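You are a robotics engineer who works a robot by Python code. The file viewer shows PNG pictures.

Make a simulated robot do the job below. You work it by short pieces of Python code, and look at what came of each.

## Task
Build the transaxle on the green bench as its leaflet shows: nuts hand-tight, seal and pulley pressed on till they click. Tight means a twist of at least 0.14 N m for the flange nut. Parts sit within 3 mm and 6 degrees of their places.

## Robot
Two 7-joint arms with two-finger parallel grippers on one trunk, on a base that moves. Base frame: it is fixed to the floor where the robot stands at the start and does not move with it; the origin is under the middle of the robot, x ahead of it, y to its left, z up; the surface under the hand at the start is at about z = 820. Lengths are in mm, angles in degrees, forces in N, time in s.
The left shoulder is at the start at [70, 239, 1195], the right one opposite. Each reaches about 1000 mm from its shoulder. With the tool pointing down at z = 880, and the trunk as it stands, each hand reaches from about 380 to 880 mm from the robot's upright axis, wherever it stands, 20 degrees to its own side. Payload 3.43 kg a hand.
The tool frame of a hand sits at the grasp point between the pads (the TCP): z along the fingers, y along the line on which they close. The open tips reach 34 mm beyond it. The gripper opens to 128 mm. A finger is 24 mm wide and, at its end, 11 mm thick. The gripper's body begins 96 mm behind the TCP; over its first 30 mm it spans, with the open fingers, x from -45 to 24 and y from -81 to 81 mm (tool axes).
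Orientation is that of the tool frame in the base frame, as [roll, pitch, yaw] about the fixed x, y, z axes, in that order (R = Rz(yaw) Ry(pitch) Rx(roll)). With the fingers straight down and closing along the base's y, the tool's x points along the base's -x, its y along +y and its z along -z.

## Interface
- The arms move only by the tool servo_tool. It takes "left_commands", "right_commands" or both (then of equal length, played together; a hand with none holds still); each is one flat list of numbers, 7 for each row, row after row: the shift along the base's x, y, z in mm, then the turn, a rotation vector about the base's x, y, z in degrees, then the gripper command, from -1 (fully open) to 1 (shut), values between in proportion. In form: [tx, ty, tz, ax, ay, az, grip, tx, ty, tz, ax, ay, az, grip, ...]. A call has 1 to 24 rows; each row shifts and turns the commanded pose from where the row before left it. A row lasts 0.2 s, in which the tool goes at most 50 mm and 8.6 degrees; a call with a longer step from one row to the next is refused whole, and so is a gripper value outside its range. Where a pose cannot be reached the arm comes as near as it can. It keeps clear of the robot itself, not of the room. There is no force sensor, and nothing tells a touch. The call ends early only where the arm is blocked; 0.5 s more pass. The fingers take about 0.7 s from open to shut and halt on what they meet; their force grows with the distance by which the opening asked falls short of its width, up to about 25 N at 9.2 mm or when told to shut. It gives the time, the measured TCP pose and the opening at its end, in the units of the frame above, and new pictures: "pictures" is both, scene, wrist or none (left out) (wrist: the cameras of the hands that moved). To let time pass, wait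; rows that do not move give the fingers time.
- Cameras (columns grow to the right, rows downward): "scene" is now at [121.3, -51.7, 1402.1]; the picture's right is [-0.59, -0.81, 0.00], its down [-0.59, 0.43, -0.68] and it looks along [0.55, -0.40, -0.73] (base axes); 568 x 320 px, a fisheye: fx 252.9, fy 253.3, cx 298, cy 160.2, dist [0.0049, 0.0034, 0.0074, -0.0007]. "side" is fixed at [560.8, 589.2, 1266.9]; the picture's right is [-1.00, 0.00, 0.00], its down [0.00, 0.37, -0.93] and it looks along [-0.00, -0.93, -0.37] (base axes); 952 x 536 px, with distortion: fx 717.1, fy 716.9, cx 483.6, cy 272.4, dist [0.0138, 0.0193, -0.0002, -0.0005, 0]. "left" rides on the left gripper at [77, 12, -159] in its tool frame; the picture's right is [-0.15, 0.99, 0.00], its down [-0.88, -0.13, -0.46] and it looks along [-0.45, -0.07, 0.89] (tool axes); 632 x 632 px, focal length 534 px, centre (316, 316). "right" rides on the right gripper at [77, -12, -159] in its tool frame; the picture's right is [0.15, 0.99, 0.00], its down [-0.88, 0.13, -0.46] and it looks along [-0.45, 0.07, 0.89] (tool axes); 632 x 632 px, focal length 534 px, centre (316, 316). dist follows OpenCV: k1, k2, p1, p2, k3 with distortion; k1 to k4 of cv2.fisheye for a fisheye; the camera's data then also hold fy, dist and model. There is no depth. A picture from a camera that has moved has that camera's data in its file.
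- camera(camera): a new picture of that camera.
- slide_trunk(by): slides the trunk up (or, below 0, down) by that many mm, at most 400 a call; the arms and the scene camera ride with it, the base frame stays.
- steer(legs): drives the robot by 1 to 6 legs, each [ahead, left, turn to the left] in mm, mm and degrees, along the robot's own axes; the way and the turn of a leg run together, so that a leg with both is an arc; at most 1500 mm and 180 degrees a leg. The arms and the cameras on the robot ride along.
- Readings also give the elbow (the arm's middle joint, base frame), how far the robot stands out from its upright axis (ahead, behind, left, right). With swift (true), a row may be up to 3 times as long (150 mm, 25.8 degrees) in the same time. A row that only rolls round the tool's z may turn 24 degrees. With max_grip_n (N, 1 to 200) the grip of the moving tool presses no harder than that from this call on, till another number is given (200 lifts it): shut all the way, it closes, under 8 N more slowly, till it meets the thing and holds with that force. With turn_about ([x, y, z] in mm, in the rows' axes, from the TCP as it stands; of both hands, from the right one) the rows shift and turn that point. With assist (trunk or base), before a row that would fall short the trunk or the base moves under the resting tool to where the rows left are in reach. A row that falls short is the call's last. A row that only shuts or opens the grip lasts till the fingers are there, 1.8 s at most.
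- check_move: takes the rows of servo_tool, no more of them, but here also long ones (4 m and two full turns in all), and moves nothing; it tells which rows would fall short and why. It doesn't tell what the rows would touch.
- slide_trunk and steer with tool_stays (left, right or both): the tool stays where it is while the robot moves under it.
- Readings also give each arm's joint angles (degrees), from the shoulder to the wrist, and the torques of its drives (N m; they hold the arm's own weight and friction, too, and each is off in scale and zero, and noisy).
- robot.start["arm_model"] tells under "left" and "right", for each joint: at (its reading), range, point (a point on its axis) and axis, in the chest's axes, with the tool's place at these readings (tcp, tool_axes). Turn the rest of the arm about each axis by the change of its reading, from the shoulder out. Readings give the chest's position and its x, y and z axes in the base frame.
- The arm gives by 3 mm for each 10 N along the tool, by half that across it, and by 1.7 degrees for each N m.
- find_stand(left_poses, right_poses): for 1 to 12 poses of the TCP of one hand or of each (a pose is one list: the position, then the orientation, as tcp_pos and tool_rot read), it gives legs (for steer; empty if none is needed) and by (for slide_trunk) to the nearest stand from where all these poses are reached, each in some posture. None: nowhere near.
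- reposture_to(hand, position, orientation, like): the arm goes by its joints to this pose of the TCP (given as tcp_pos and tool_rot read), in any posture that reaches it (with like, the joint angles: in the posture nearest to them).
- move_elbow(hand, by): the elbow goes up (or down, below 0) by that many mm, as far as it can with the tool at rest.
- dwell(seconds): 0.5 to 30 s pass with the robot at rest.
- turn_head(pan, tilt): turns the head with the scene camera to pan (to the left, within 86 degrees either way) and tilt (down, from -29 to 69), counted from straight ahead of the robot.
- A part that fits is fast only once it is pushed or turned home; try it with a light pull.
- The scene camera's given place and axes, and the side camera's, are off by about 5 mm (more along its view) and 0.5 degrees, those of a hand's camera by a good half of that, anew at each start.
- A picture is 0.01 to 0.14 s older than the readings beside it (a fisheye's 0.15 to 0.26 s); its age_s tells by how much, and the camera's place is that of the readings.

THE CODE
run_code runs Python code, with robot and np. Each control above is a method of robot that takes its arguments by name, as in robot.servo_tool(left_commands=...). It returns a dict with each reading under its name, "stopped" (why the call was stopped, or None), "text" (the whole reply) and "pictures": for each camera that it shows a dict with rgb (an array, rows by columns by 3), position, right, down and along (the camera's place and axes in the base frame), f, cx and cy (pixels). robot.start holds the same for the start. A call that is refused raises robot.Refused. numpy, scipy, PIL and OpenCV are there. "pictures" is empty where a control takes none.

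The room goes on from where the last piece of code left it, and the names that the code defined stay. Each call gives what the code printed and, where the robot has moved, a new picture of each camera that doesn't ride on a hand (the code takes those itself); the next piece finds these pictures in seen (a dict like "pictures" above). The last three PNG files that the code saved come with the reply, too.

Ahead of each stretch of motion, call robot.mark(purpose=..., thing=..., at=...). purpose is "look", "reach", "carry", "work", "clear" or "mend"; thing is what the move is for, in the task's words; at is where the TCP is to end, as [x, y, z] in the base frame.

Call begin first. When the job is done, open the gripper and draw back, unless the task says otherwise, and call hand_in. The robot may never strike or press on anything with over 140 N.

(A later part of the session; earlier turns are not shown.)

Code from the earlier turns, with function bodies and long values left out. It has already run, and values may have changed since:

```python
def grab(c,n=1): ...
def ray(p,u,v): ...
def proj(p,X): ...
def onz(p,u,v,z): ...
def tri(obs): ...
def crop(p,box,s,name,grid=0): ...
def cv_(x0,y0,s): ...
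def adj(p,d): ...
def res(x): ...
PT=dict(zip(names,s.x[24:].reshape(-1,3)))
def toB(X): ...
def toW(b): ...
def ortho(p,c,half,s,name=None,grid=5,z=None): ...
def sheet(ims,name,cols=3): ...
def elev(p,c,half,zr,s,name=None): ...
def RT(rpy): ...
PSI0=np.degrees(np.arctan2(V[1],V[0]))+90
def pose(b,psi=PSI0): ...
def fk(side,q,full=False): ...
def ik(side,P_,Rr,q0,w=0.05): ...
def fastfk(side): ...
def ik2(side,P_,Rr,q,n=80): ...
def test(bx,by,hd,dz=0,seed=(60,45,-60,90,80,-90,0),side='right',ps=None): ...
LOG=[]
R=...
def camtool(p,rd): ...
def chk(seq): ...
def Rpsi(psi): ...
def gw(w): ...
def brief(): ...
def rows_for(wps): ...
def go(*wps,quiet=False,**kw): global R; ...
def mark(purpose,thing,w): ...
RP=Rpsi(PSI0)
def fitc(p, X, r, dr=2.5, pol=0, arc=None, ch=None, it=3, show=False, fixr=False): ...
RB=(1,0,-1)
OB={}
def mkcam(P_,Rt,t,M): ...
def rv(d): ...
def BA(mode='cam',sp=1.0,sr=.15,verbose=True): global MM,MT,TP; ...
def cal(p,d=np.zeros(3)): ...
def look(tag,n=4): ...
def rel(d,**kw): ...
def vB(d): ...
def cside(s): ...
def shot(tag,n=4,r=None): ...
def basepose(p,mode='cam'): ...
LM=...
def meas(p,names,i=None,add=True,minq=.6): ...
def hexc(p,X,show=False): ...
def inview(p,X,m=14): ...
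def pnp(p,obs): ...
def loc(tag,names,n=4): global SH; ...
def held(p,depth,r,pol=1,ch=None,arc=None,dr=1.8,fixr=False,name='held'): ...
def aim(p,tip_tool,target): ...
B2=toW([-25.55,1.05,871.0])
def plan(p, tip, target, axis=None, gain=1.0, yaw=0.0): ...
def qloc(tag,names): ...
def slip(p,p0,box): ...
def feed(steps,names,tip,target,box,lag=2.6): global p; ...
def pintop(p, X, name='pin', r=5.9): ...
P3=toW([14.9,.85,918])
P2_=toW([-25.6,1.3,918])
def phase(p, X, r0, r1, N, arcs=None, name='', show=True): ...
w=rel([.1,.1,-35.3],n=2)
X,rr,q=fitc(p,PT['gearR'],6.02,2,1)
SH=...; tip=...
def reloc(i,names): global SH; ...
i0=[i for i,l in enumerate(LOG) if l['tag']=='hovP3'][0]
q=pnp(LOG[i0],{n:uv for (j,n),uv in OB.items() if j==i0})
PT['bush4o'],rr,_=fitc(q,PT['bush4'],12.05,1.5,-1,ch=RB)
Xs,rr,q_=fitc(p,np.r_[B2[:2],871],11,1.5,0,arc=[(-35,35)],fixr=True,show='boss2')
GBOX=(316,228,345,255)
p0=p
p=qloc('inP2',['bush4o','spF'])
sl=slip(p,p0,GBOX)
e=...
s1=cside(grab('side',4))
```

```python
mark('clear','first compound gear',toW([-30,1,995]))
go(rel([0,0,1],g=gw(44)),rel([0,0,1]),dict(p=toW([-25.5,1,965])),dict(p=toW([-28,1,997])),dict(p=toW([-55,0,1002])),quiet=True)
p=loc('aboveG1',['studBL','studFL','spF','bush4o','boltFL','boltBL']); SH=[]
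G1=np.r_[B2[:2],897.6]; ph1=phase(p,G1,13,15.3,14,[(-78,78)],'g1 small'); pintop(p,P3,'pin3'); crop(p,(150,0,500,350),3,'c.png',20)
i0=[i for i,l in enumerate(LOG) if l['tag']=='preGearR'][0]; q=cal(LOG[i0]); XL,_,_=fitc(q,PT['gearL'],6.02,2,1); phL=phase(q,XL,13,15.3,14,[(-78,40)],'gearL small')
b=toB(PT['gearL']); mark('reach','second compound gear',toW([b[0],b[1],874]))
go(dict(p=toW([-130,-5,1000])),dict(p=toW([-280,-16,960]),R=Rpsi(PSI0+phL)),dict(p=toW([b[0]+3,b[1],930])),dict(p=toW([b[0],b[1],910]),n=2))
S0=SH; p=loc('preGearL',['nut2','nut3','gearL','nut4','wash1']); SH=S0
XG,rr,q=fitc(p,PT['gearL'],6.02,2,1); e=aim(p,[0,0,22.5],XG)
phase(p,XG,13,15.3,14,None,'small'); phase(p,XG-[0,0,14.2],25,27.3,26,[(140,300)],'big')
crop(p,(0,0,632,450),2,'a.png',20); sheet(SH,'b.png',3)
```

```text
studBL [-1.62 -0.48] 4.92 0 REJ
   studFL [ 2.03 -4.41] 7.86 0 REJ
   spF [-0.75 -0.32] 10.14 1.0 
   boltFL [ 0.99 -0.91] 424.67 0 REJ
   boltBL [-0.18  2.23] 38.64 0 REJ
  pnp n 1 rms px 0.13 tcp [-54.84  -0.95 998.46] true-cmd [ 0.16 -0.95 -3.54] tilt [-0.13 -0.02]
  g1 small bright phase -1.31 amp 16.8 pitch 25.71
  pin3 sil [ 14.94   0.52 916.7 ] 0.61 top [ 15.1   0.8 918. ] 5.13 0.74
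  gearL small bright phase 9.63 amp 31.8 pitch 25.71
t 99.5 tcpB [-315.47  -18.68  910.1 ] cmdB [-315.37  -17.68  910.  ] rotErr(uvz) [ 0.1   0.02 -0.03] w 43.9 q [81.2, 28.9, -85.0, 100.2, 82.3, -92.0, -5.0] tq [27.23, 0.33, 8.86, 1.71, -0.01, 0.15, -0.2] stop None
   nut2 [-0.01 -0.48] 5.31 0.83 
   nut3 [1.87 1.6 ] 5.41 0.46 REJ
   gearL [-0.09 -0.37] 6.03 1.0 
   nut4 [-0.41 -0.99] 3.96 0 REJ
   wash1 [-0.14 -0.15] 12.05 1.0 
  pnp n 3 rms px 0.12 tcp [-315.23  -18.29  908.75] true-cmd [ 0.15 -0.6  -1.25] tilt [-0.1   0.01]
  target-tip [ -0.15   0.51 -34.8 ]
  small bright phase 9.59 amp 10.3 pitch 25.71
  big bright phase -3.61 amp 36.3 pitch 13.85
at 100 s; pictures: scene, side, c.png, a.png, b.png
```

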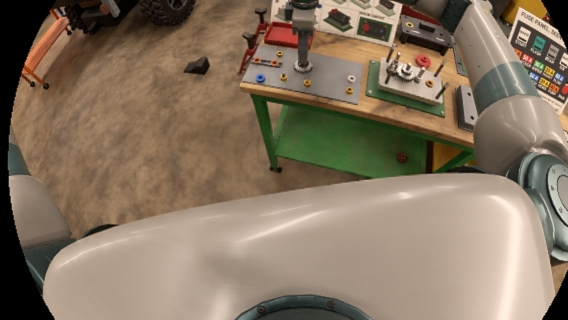

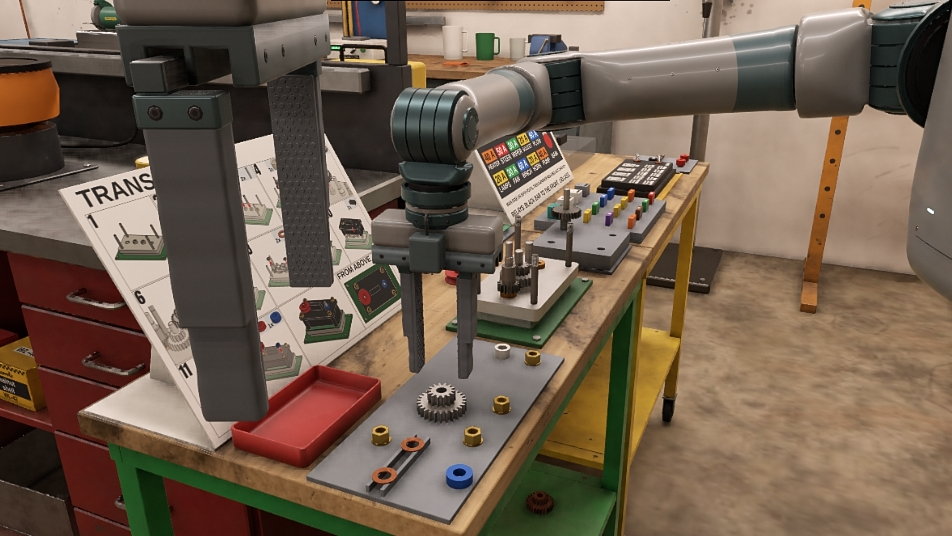

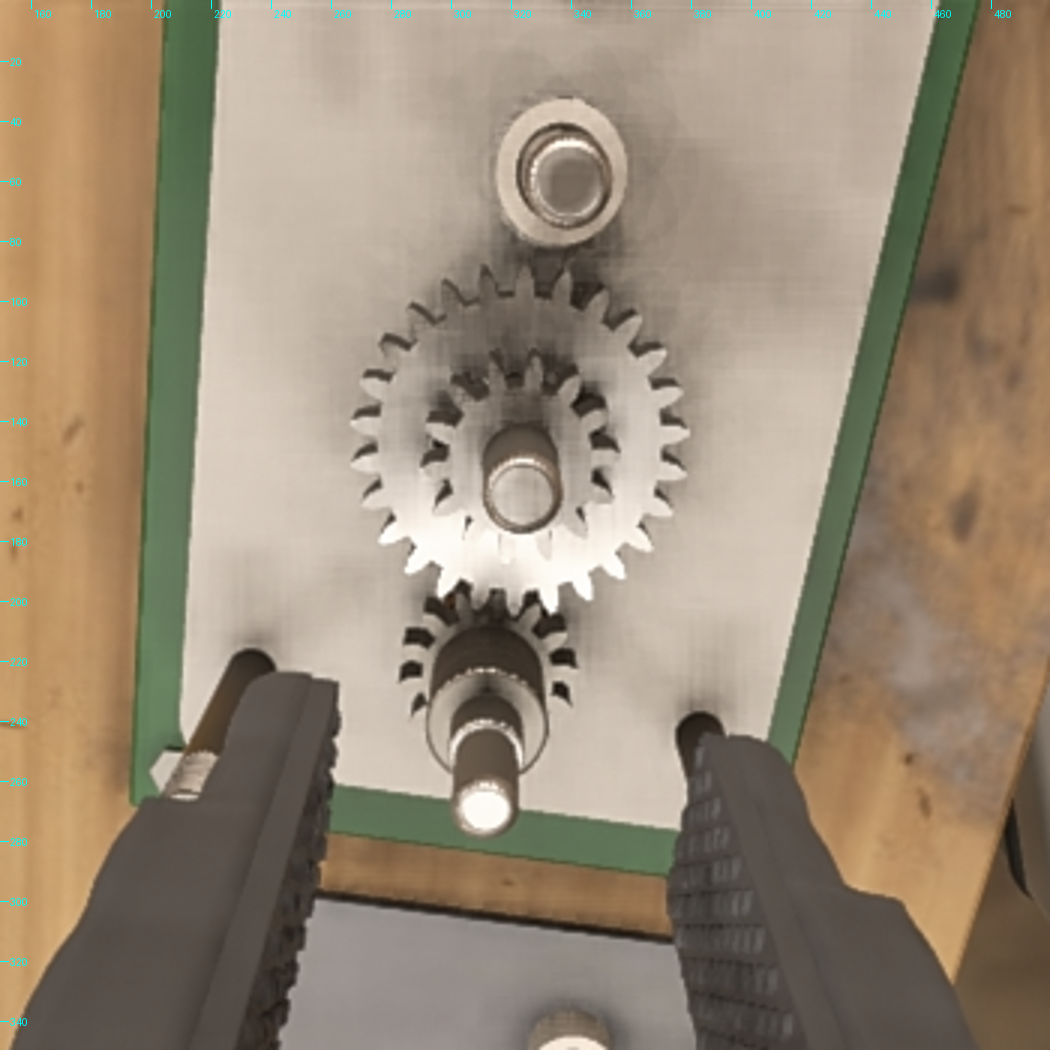

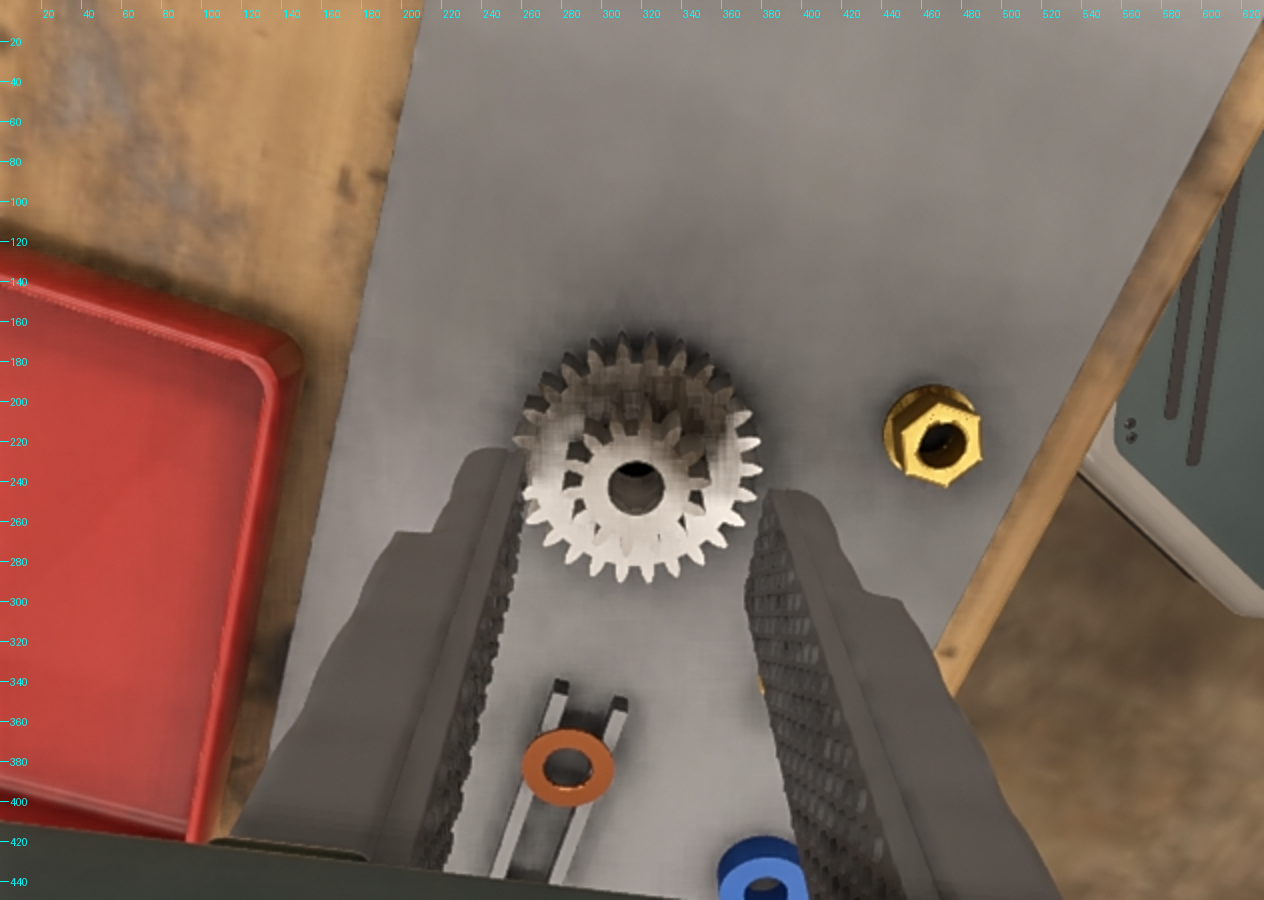

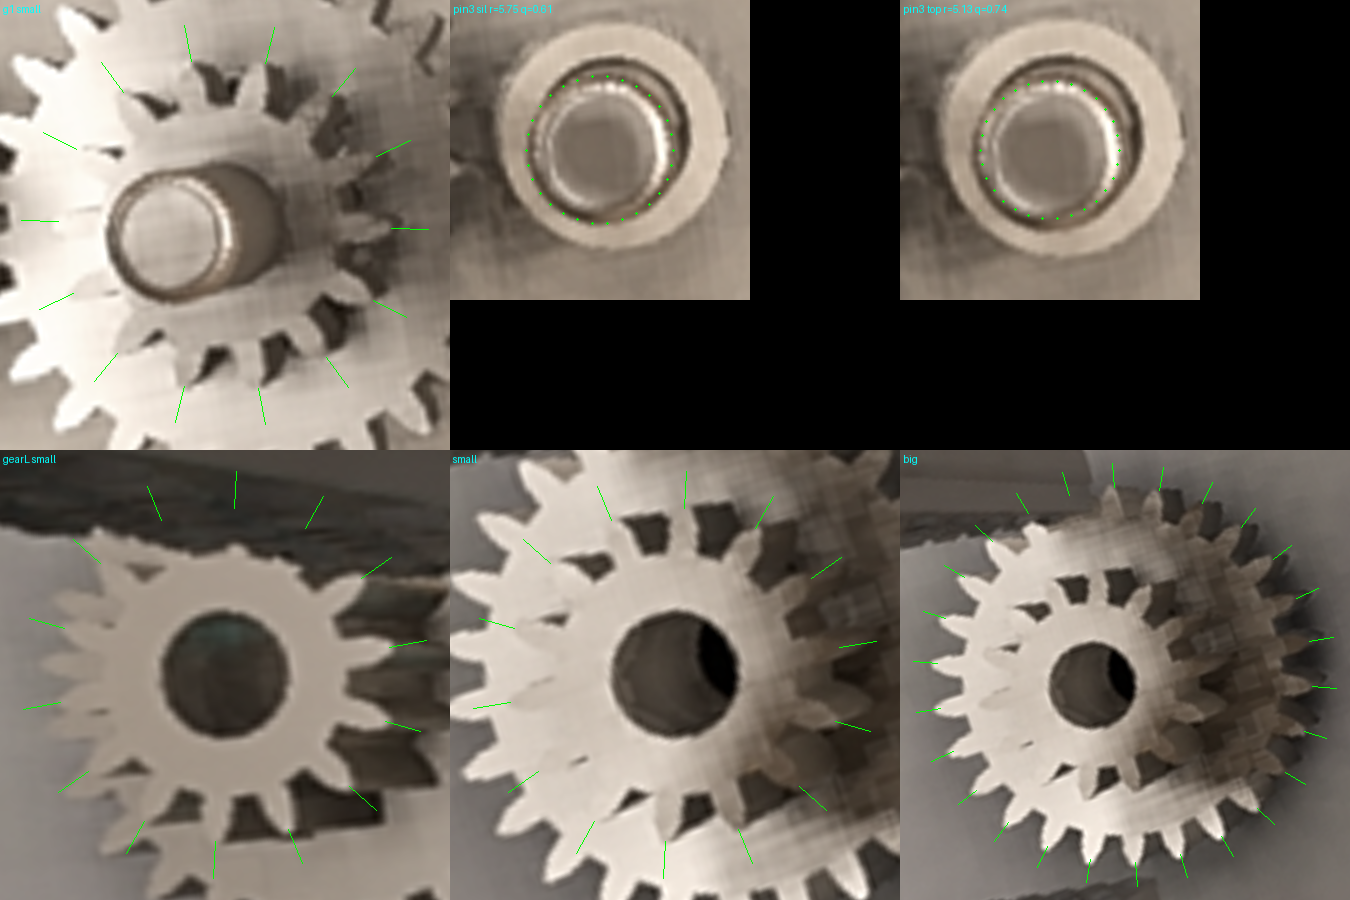

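```python
go(rel([-.15,.4,-35.2],n=2))
p=loc('atGearL',['nut2','wash1']); X,rr,q=fitc(p,PT['gearL'],6.02,2,1); print(rr,q); e=aim(p,[0,0,22.5],X)
if np.abs(e[:2]).max()<2 and q[1]>.5:
    go(dict(g=1.0)); p=loc('gripGearL',['nut2','wash1']); dep=p['tcp'][2]-851.6; print('dep',dep)
    mark('carry','second compound gear',toW([15,.8,934.5]))
    go(rel([0,0,45]),dict(p=toW([-270,-14,975])),dict(p=toW([-150,-4,1012]),R=Rpsi(PSI0+6.4)),dict(p=toW([-20,1,1010])),dict(p=toW([13,.8,998])),dict(p=toW([15.1,.6,976]),n=2))
    p=loc('hovP3g',['bush4o','studFR','studBR','pulley','boltFR']); SH=[]; t=held(p,dep,6.02,1,dr=1.5)
    tip=[t[0],t[1],dep+26.6]; P3=toW([15.1,.8,918]); e=aim(p,tip,P3)
    XG=p['tcp']+p['Rt']@t
    phase(p,XG,13,15.3,14,[(-46,58)],'small'); phase(p,XG-[0,0,14.2],25,27.3,26,[(160,215)],'big')
crop(p,(0,0,632,450),2,'a.png',20); sheet(SH,'b.png',3)
```

```text
t 100.5 tcpB [-315.24  -17.49  873.  ] cmdB [-315.52  -17.28  874.8 ] rotErr(uvz) [ 0.    0.   -0.03] w 43.9 q [78.3, 28.8, -86.2, 99.2, 79.4, -89.7, -5.8] tq [27.0, -0.06, 9.11, 1.64, -0.08, 0.49, -0.09] stop None
   nut2 [ 0.09 -0.24] 5.31 0.78 
  pnp n 1 rms px 0.06 tcp [-314.84  -18.05  872.53] true-cmd [ 0.69 -0.77 -2.27] tilt [-0.09 -0.03]
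6.0414988482192165 (0.045232806425001826, 0.9555555555555556)
  target-tip [-0.33 -0.08  1.42]
t 101.0 tcpB [-315.29  -17.62  872.9 ] cmdB [-315.52  -17.28  874.8 ] rotErr(uvz) [ 0.    0.   -0.13] w 31.2 q [78.3, 28.8, -86.2, 99.2, 79.4, -89.7, -5.7] tq [27.41, -0.81, 8.77, 1.18, -0.05, 0.4, -0.2] stop None
   nut2 [-0.01 -0.17] 5.31 0.8 
  pnp n 1 rms px 0.06 tcp [-314.78  -18.28  872.45] true-cmd [ 0.75 -0.99 -2.35] tilt [-0.09 -0.03]
dep 20.850160655094783
t 104.7 tcpB [ 16.06   2.   974.  ] cmdB [ 15.1   0.6 976. ] rotErr(uvz) [-0.28 -0.23  0.2 ] w 31.2 q [82.6, 72.5, -78.1, 118.8, 90.3, -95.5, -26.8] tq [18.29, 1.13, 8.97, 0.36, 0.0, 0.15, -0.07] stop None
   bush4o [0.96 0.11] 11.96 1.0 
   studFR [0.93 0.26] 3.88 1.0 
   studBR [0.85 0.03] 3.96 0.99 
   pulley [ 0.9  -0.31] 5.14 1.0 
   boltFR [0.8  0.18] 87.57 1.0 
  pnp n 5 rms px 0.12 tcp [ 15.61   2.11 974.53] true-cmd [ 0.51  1.51 -1.47] tilt [ 0.18 -0.24]
  held held tool xyz [-0.36 -0.24 20.85] r 5.96 q 0.81
  target-tip [-0.28 -1.31 -9.08]
  small bright phase 6.54 amp 36.5 pitch 25.71
  big bright phase -5.51 amp 26.5 pitch 13.85
at 105 s; pictures: scene, side, a.png, b.png
```

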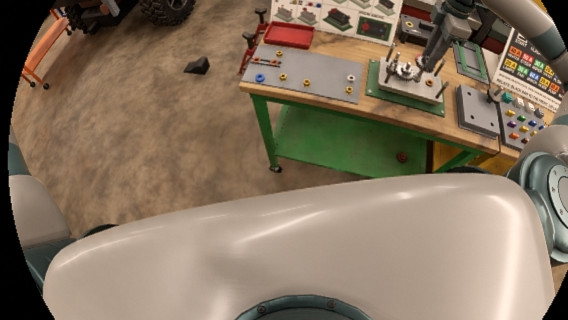

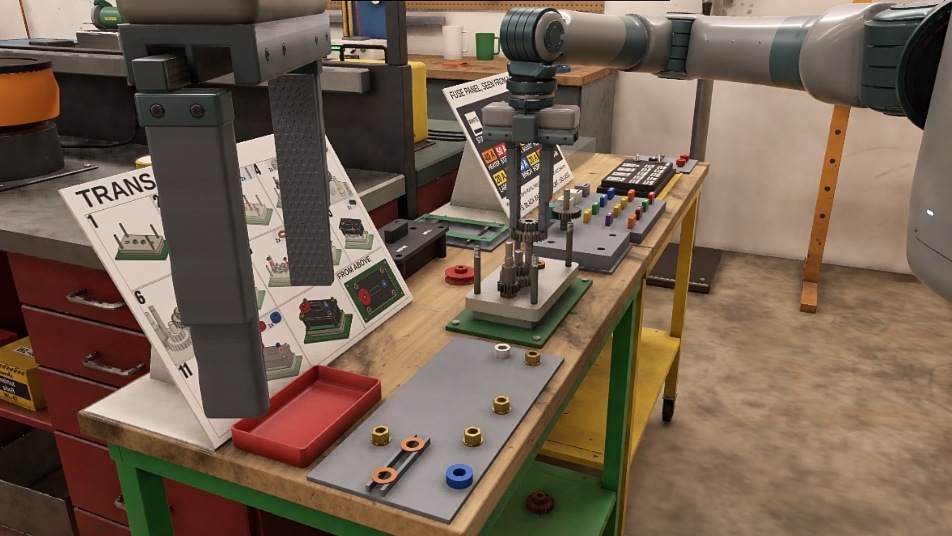

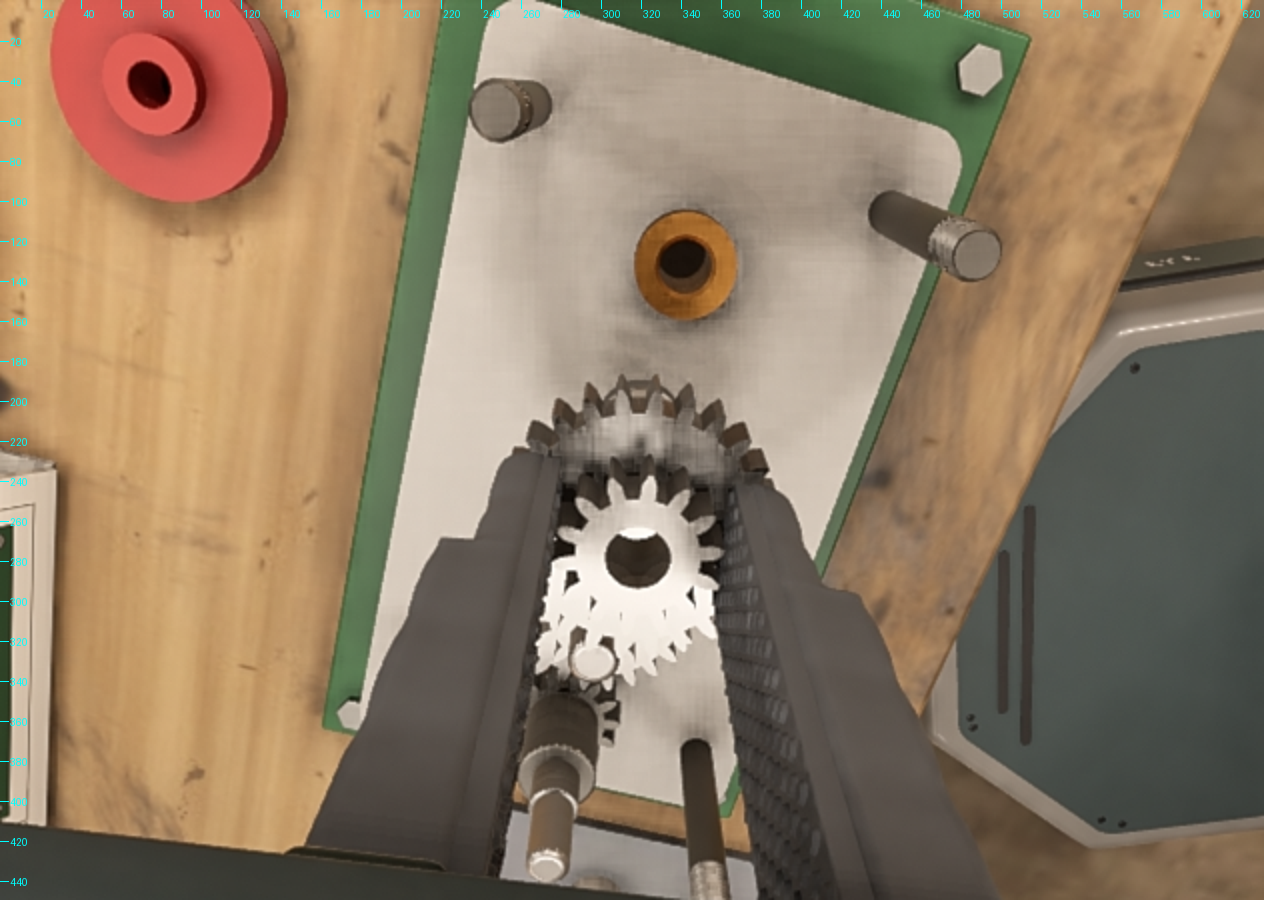

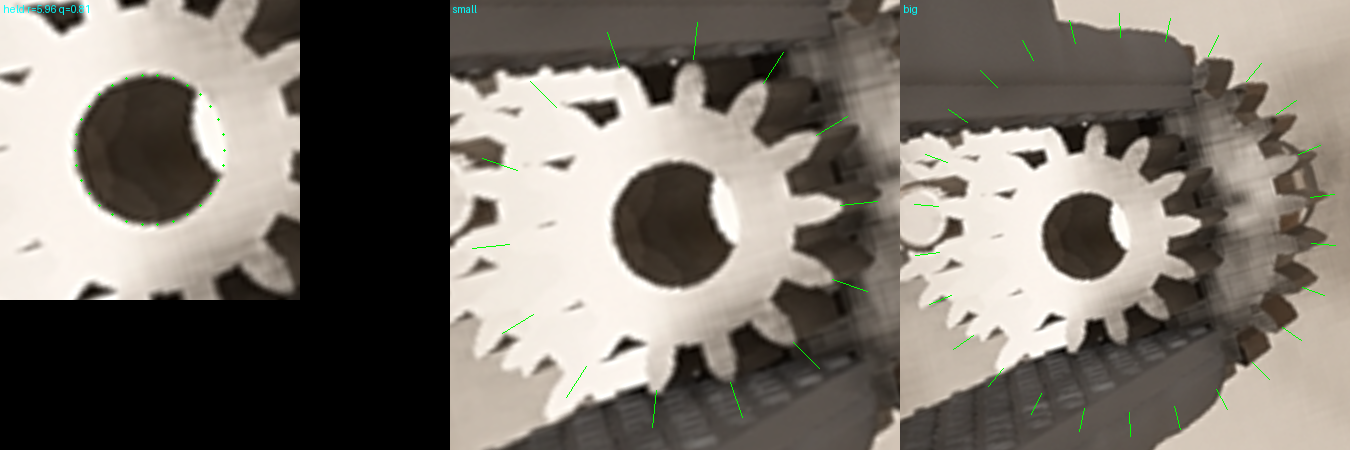

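```python
HR=['bush4o','studFR','studBR','pulley']
mark('work','second compound gear',toW([15.4,.7,933]))
go(rel([-.2,-1.0,-7]),quiet=True); p=qloc('hovP3b',HR); e=aim(p,tip,P3)
if np.abs(e[:2]).max()<1.0:
    p0=p; go(rel([e[0]*.6,e[1]*.6,e[2]-5],n=2),quiet=True)
    p=qloc('inP3',HR); e=aim(p,tip,P3); sl=slip(p,p0,GBOX); print(sl,vB(p['tcp']-p['cmd']),R['right_joint torques'])
    if e[2]>3.3 and abs(sl[1])<2:
        ok=feed([24.8-e[2]],HR,tip,P3,GBOX,lag=1.5)
        if ok:
            e=aim(p,tip,P3); feed([32.6-e[2]+1.5],HR,tip,P3,GBOX)
crop(p,(150,100,500,400),3,'a.png',20)
s1=cside(grab('side',4)); elev(s1,P3,55,(850,950),7,'c.png')
```

```text
target-tip [ 0.2   1.16 -2.52]
at 105 s; pictures: scene, side, a.png, c.png
```

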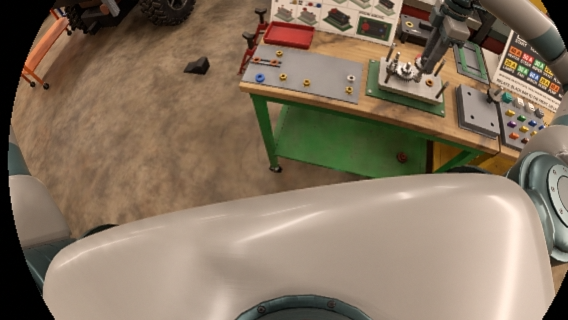

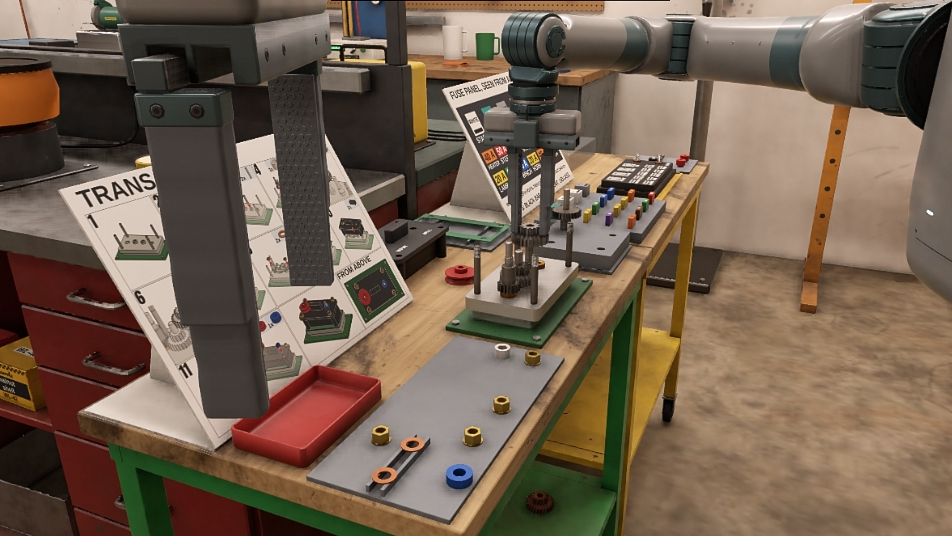

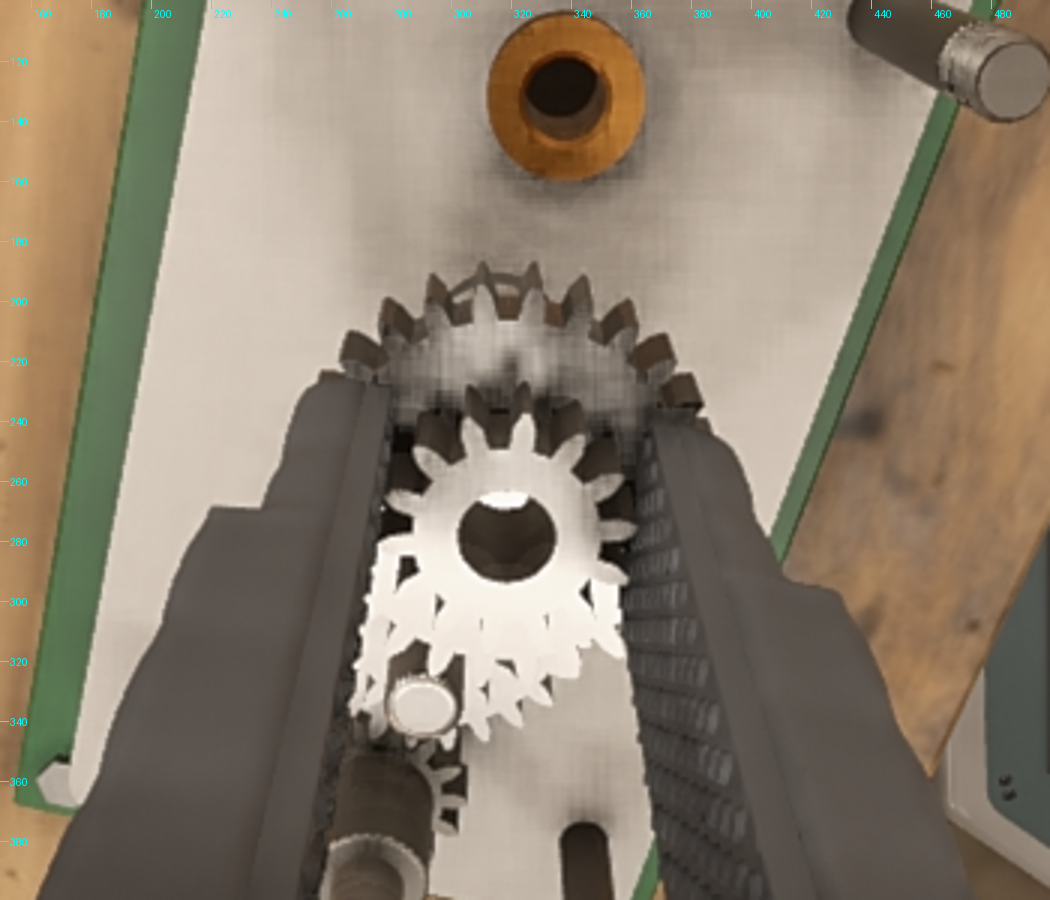

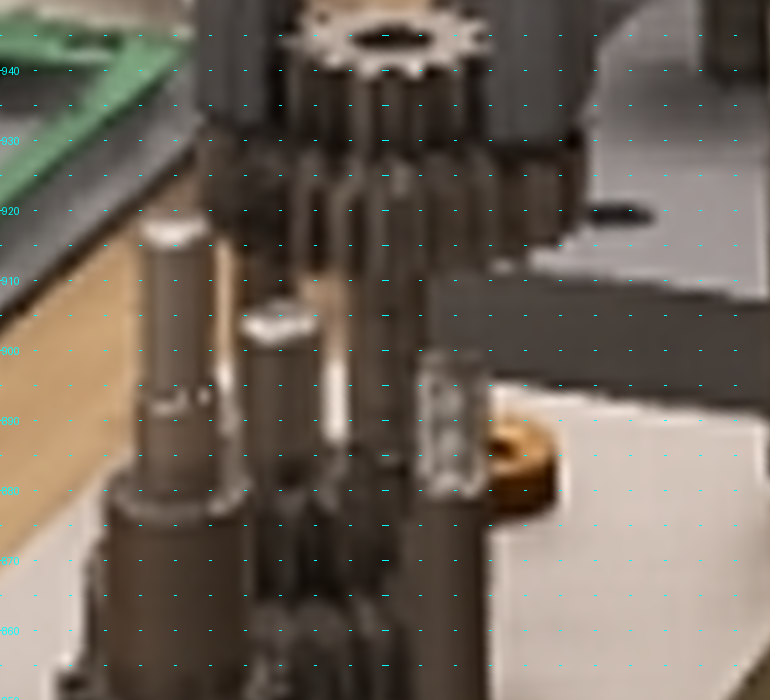

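```python
p0=p; go(rel([.1,.7,-2]),rel([.1,.7,-7.5]),quiet=True)
p=qloc('inP3',HR); e=aim(p,tip,P3); sl=slip(p,p0,GBOX); print(sl,vB(p['tcp']-p['cmd']),R['right_joint torques'])
if e[2]>3.3 and abs(sl[1])<2:
    ok=feed([24.8-e[2]],HR,tip,P3,GBOX,lag=1.5)
    if ok:
        e=aim(p,tip,P3); feed([32.6-e[2]+1.5],HR,tip,P3,GBOX)
crop(p,(150,100,500,400),3,'a.png',20)
s1=cside(grab('side',4)); elev(s1,P3,55,(850,950),7,'c.png')
```

```text
target-tip [0.13 0.09 4.07]
(np.int64(0), np.int64(0), 1.0) [ 0.18  0.39 -0.12] [17.22, 3.31, 9.19, 1.1, -0.07, 0.44, -0.14]
depth in 25.0 lat [-0.06 -0.26] lag [ 0.32  0.76 -0.3 ] slip (np.int64(0), np.int64(0), 1.0) tq [17.62, 1.74, 9.09, 0.64, -0.05, 0.78, -0.21] w 31.2
  target-tip [-0.06 -0.26 24.98]
depth in 32.5 lat [-0.16 -0.38] lag [0.32 0.78 1.33] slip (np.int64(0), np.int64(0), 1.0) tq [16.68, 0.28, 8.0, 0.9, 0.14, 1.07, -0.09] w 31.2
at 108 s; pictures: scene, side, a.png, c.png
```

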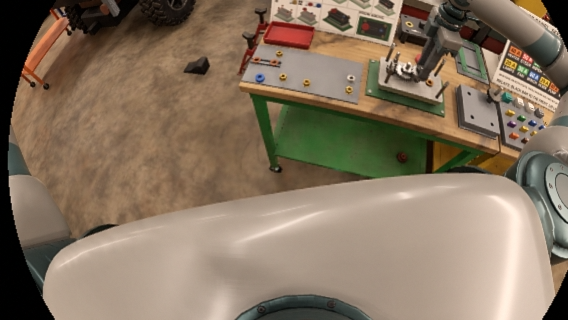

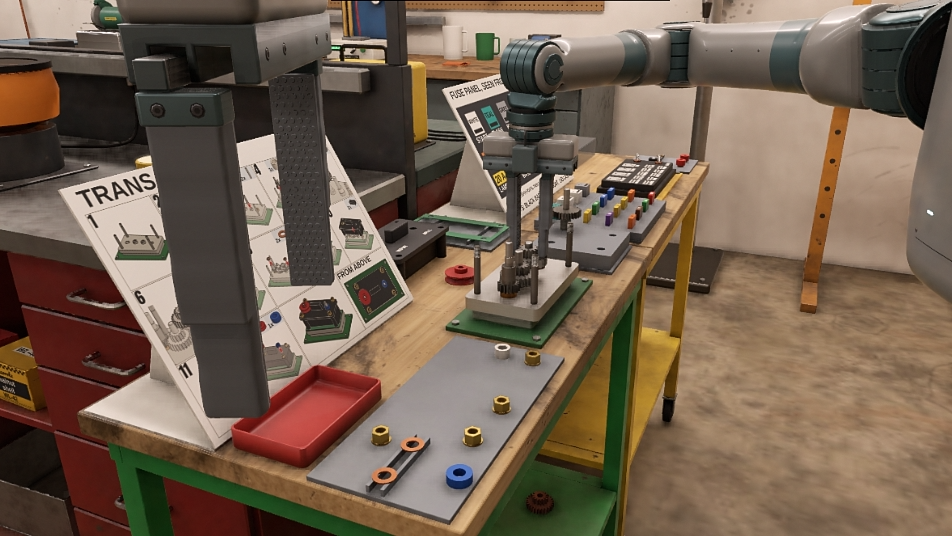

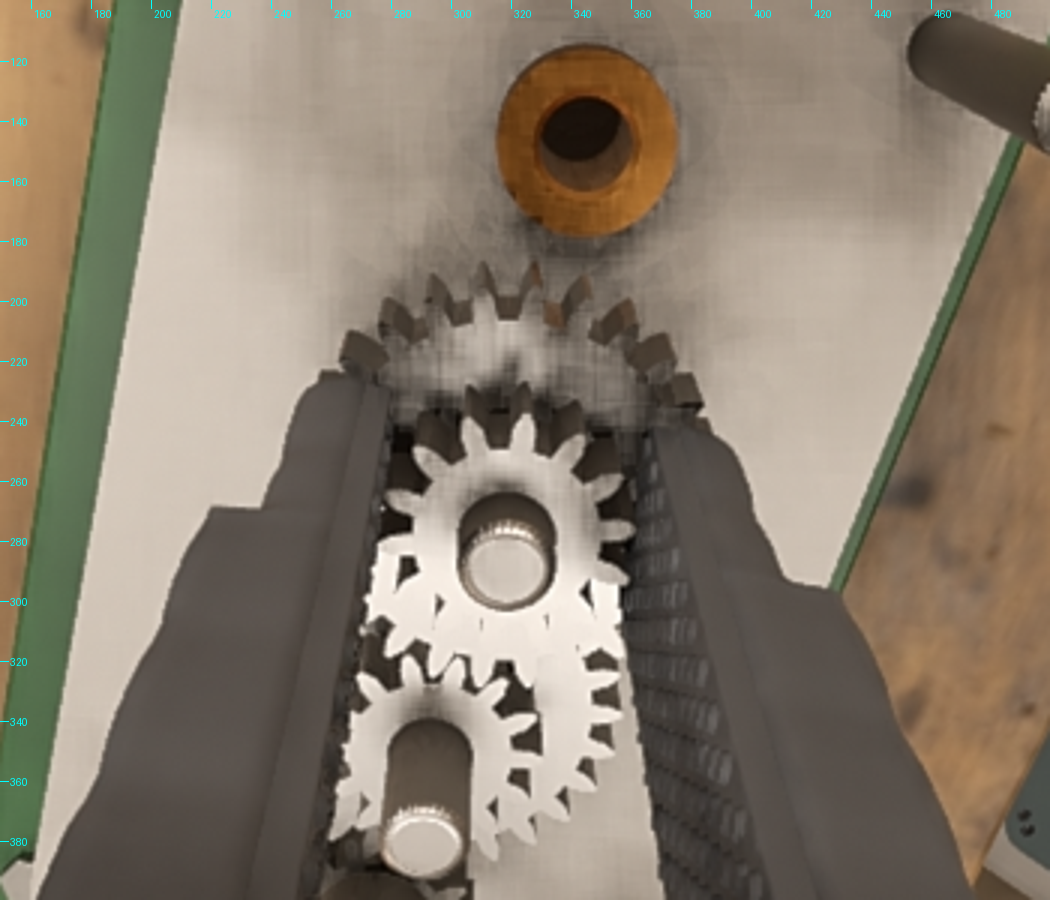

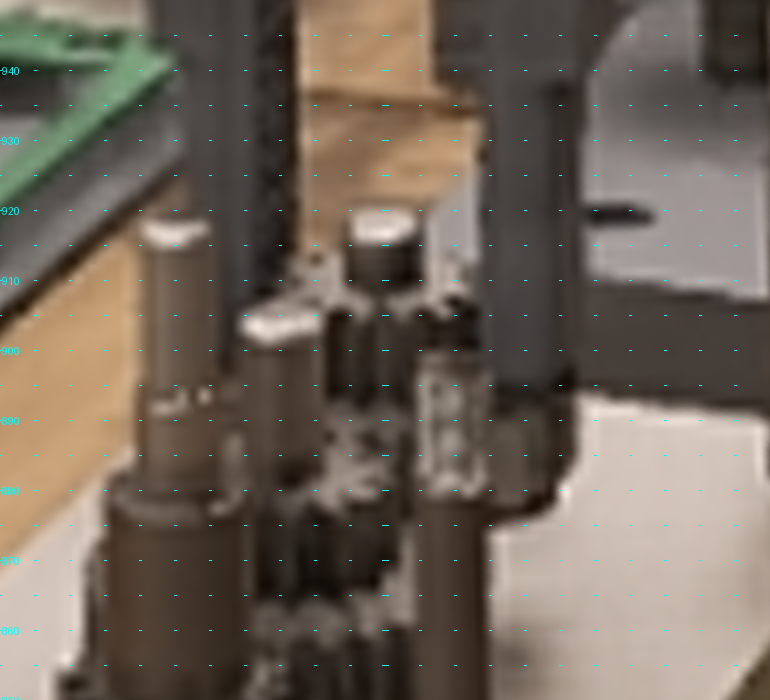

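```python
mark('clear','second compound gear',toW([15,1,990]))
go(rel([0,0,1],g=gw(42)),rel([0,0,1]),dict(p=toW([15,.5,975])),dict(p=toW([20,1,995]),R=RP),quiet=True)
p=loc('aboveG2',HR+['boltFR','boltBR']); SH=[]
G2=np.r_[P3[:2],912.1]; ph2=phase(p,G2,13,15.3,14,[(-78,78)],'g2 small'); phase(p,G2-[0,0,14.2],25,27.3,26,[(-83,83)],'g2 big')
BU4,rr,q=fitc(p,PT['bush4o'],12,1.3,-1,ch=RB); print('bush4',toB(BU4),rr,q); crop(p,(150,0,500,350),3,'c.png',20)
mark('reach','axle',toW([291,30,928]))
go(dict(p=toW([150,16,1000]),g=gw(26)),dict(p=toW([275,29,995])),dict(p=toW([290.5,29.8,976]),n=2))
p=look('preAx'); print(toB(p['tcp']))
XT,rr,q=fitc(p,toW([291,30,927.7]),4.6,1.8,-1,show='top'); print(toB(XT),rr,q)
phA=phase(p,np.r_[XT[:2],891],25,27.3,26,[(-83,83)],'axle gear')
crop(p,(0,0,632,450),2,'a.png',20); sheet(SH,'b.png',4)
```

```text
bush4o [-0.5  -0.25] 11.98 1.0 
   studFR [-0.44 -0.3 ] 3.89 0.99 
   studBR [-0.56 -0.45] 3.95 1.0 
   pulley [-0.5  -0.46] 5.12 1.0 
   boltFR [-0.61 -0.19] 87.16 1.0 
  pnp n 5 rms px 0.15 tcp [ 19.22   0.74 994.5 ] true-cmd [-0.78 -0.26 -0.5 ] tilt [-0.22 -0.25]
  g2 small bright phase 6.81 amp 57.1 pitch 25.71
  g2 big bright phase -6.24 amp 44.1 pitch 13.85
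bush4 [ 55.81   0.85 871.7 ] 11.993433461475297 (0.05227029768956104, 1.0)
t 111.7 tcpB [290.69  28.95 974.  ] cmdB [290.5  29.8 976. ] rotErr(uvz) [-0.1  0.2  0.2] w 25.7 q [79.4, 95.5, -77.3, 98.5, 91.4, -91.7, -63.4] tq [9.32, 4.5, 9.38, 0.58, -0.18, 0.17, -0.17] stop None
[291.06  29.17 973.72]
[291.82  28.82 927.7 ] 4.5313735718038 (0.0979344579308683, 0.9111111111111111)
  axle gear bright phase 6.51 amp 23.6 pitch 13.85
at 112 s; pictures: scene, side, c.png, a.png, b.png
```

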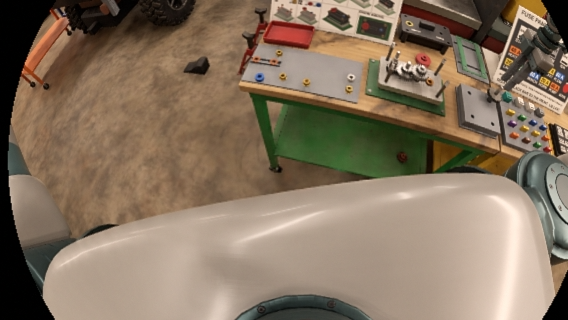

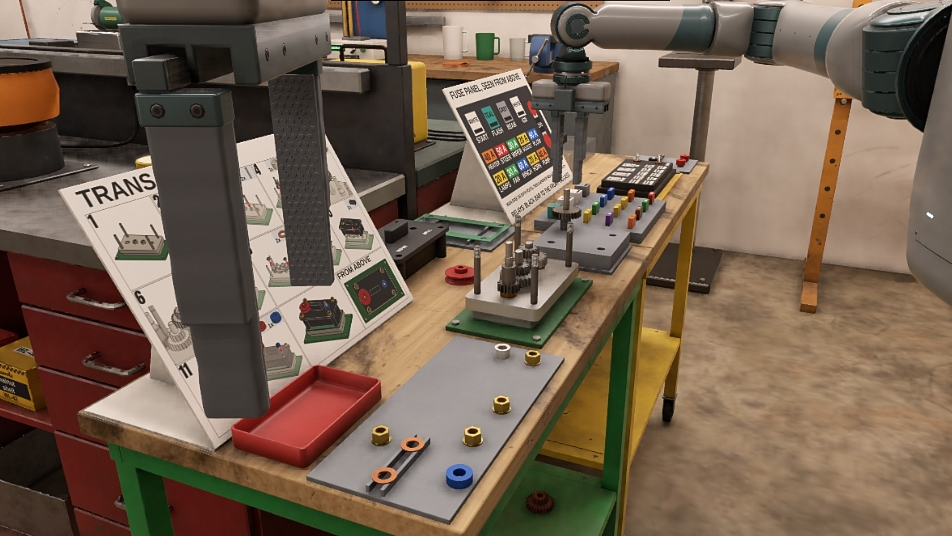

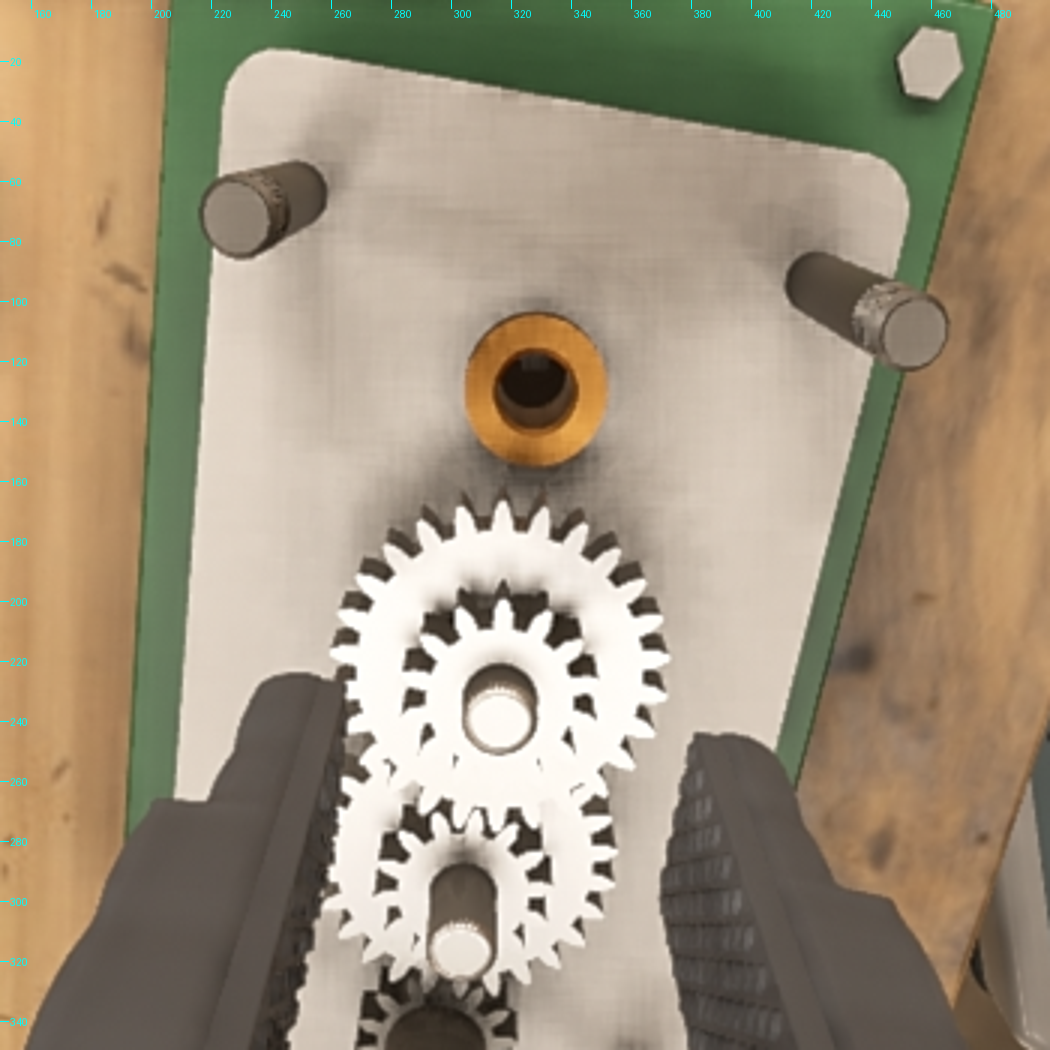

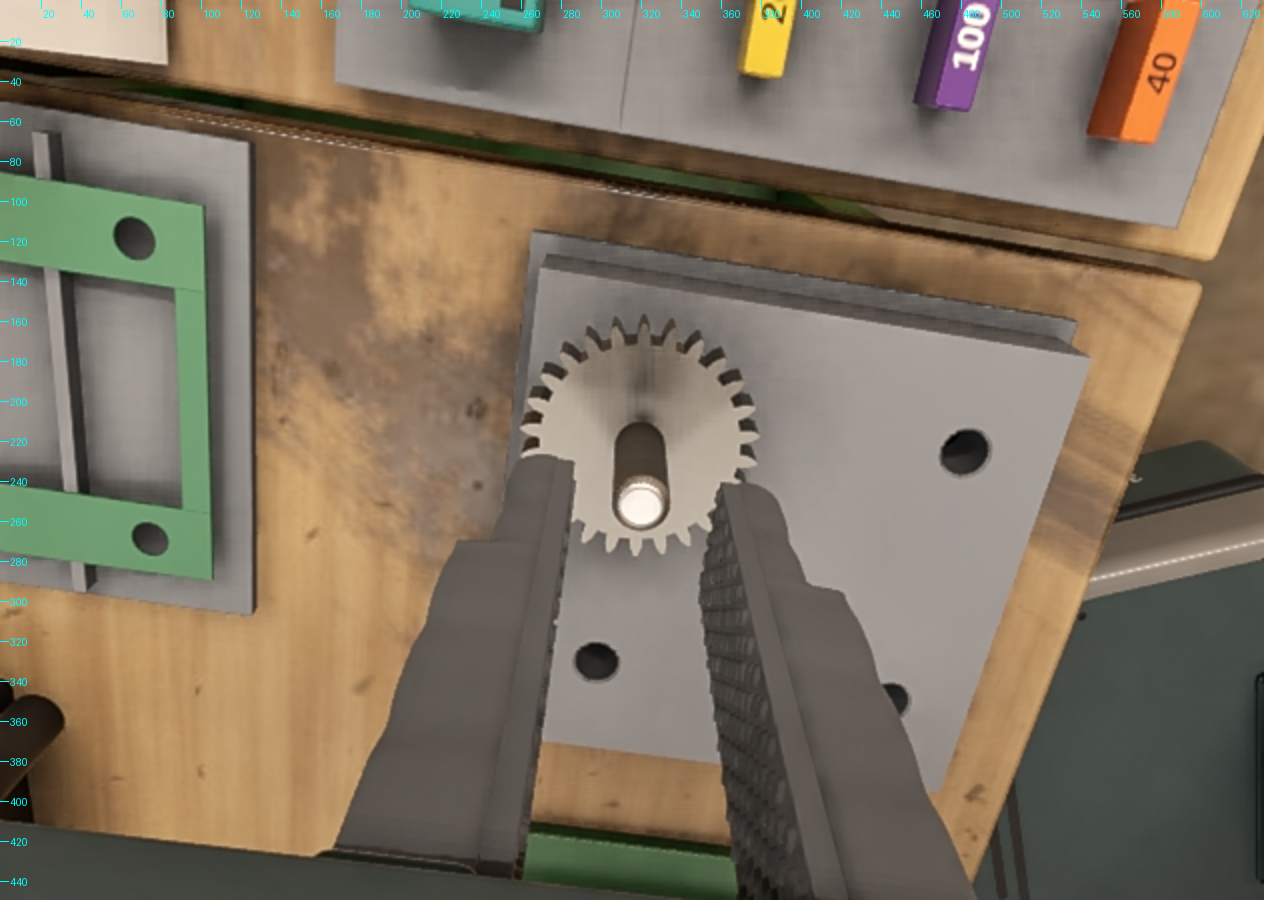

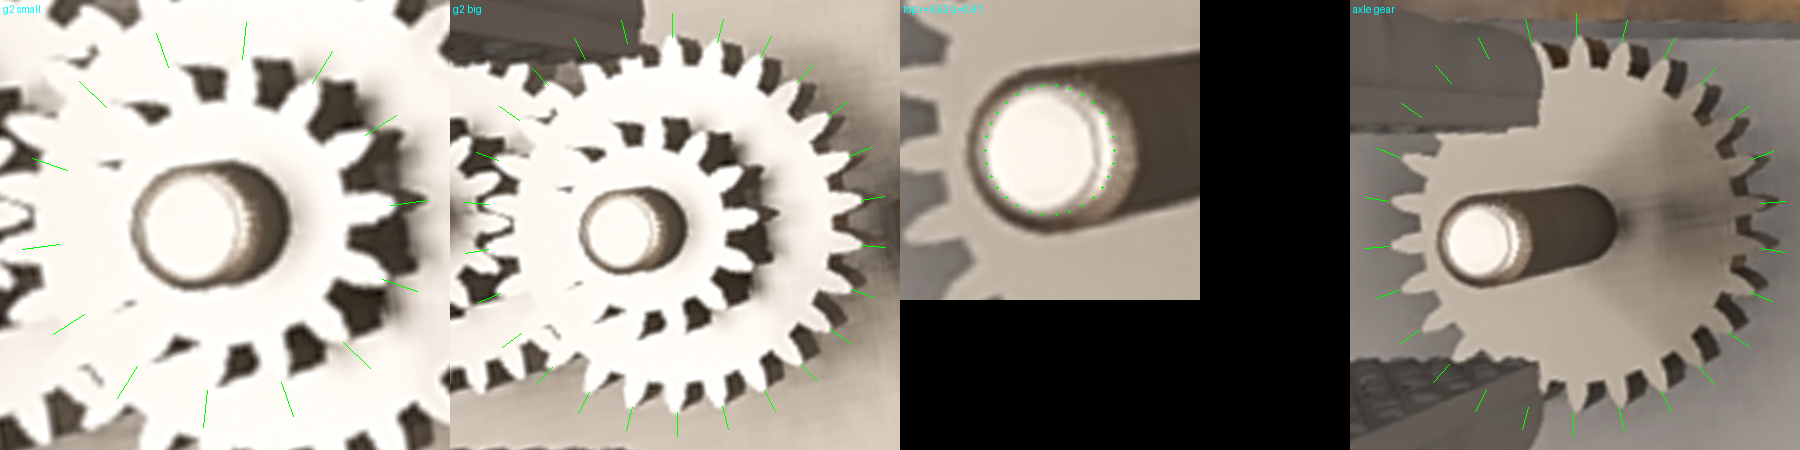

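```python
go(rel([.4,-.3,-46.5],n=2))
p=look('atAx'); SH=[]
XT,rr,q=fitc(p,XT,4.5,1.5,-1,show='top'); print(rr,q); e=aim(p,[0,0,0],XT)
if np.abs(e[:2]).max()<2 and q[1]>.4:
    go(dict(g=1.0)); pg=look('gripAx'); zg=pg['tcp'][2]; print('zg',zg)
    mark('carry','axle',toW([55.8,.8,947]))
    go(rel([0,0,12]),rel([0,0,55],n=2))
    p=look('liftAx'); t=held(p,zg-927.7,3.7,-1,dr=.8,name='top'); tc=held(p,zg-891,5.85,0,arc=[(-75,75)],fixr=True,dr=1.2,name='foot')
    XG=p['tcp']+p['Rt']@tc; phA=phase(p,XG,25,27.3,26,[(-48,48)],'axle gear')
    s1=cside(grab('side',4)); elev(s1,p['tcp'],35,(840,1000),6,'c.png'); print(toB(p['tcp']))
crop(p,(200,150,440,390),4,'a.png',20); sheet(SH,'b.png',4)
```

```text
t 112.6 tcpB [289.47  29.5  928.9 ] cmdB [290.9  29.5 929.5] rotErr(uvz) [-0.1  0.2  0.2] w 25.7 q [75.5, 95.4, -80.8, 98.4, 90.6, -84.4, -63.4] tq [9.6, 5.81, 8.31, 0.4, -0.09, 0.32, -0.15] stop None
4.471381668739639 (0.061147482102196005, 0.9444444444444444)
  target-tip [ 0.29 -1.02 -1.48]
t 113.3 tcpB [289.41  29.37 928.8 ] cmdB [290.9  29.5 929.5] rotErr(uvz) [-0.2  0.2  0.2] w 11.5 q [75.5, 95.3, -80.8, 98.3, 90.6, -84.6, -63.4] tq [10.08, 5.48, 9.67, 1.12, -0.08, 0.29, -0.08] stop None
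zg 928.6963503648968
t 114.4 tcpB [290.88  32.74 983.4 ] cmdB [290.9  29.5 984.5] rotErr(uvz) [-0.2  0.2  0.2] w 11.5 q [78.1, 95.3, -74.8, 98.2, 91.7, -93.1, -63.4] tq [10.64, 4.3, 10.41, -0.68, 0.01, 0.12, -0.19] stop None
  held top tool xyz [-0.29  0.07  1.  ] r 3.86 q 0.79
  held foot tool xyz [ 1.14  0.07 37.69] r 5.85 q 0.72
  axle gear bright phase 6.76 amp 18.3 pitch 13.85
[290.14  32.18 983.6 ]
at 114 s; pictures: scene, side, c.png, a.png, b.png
```

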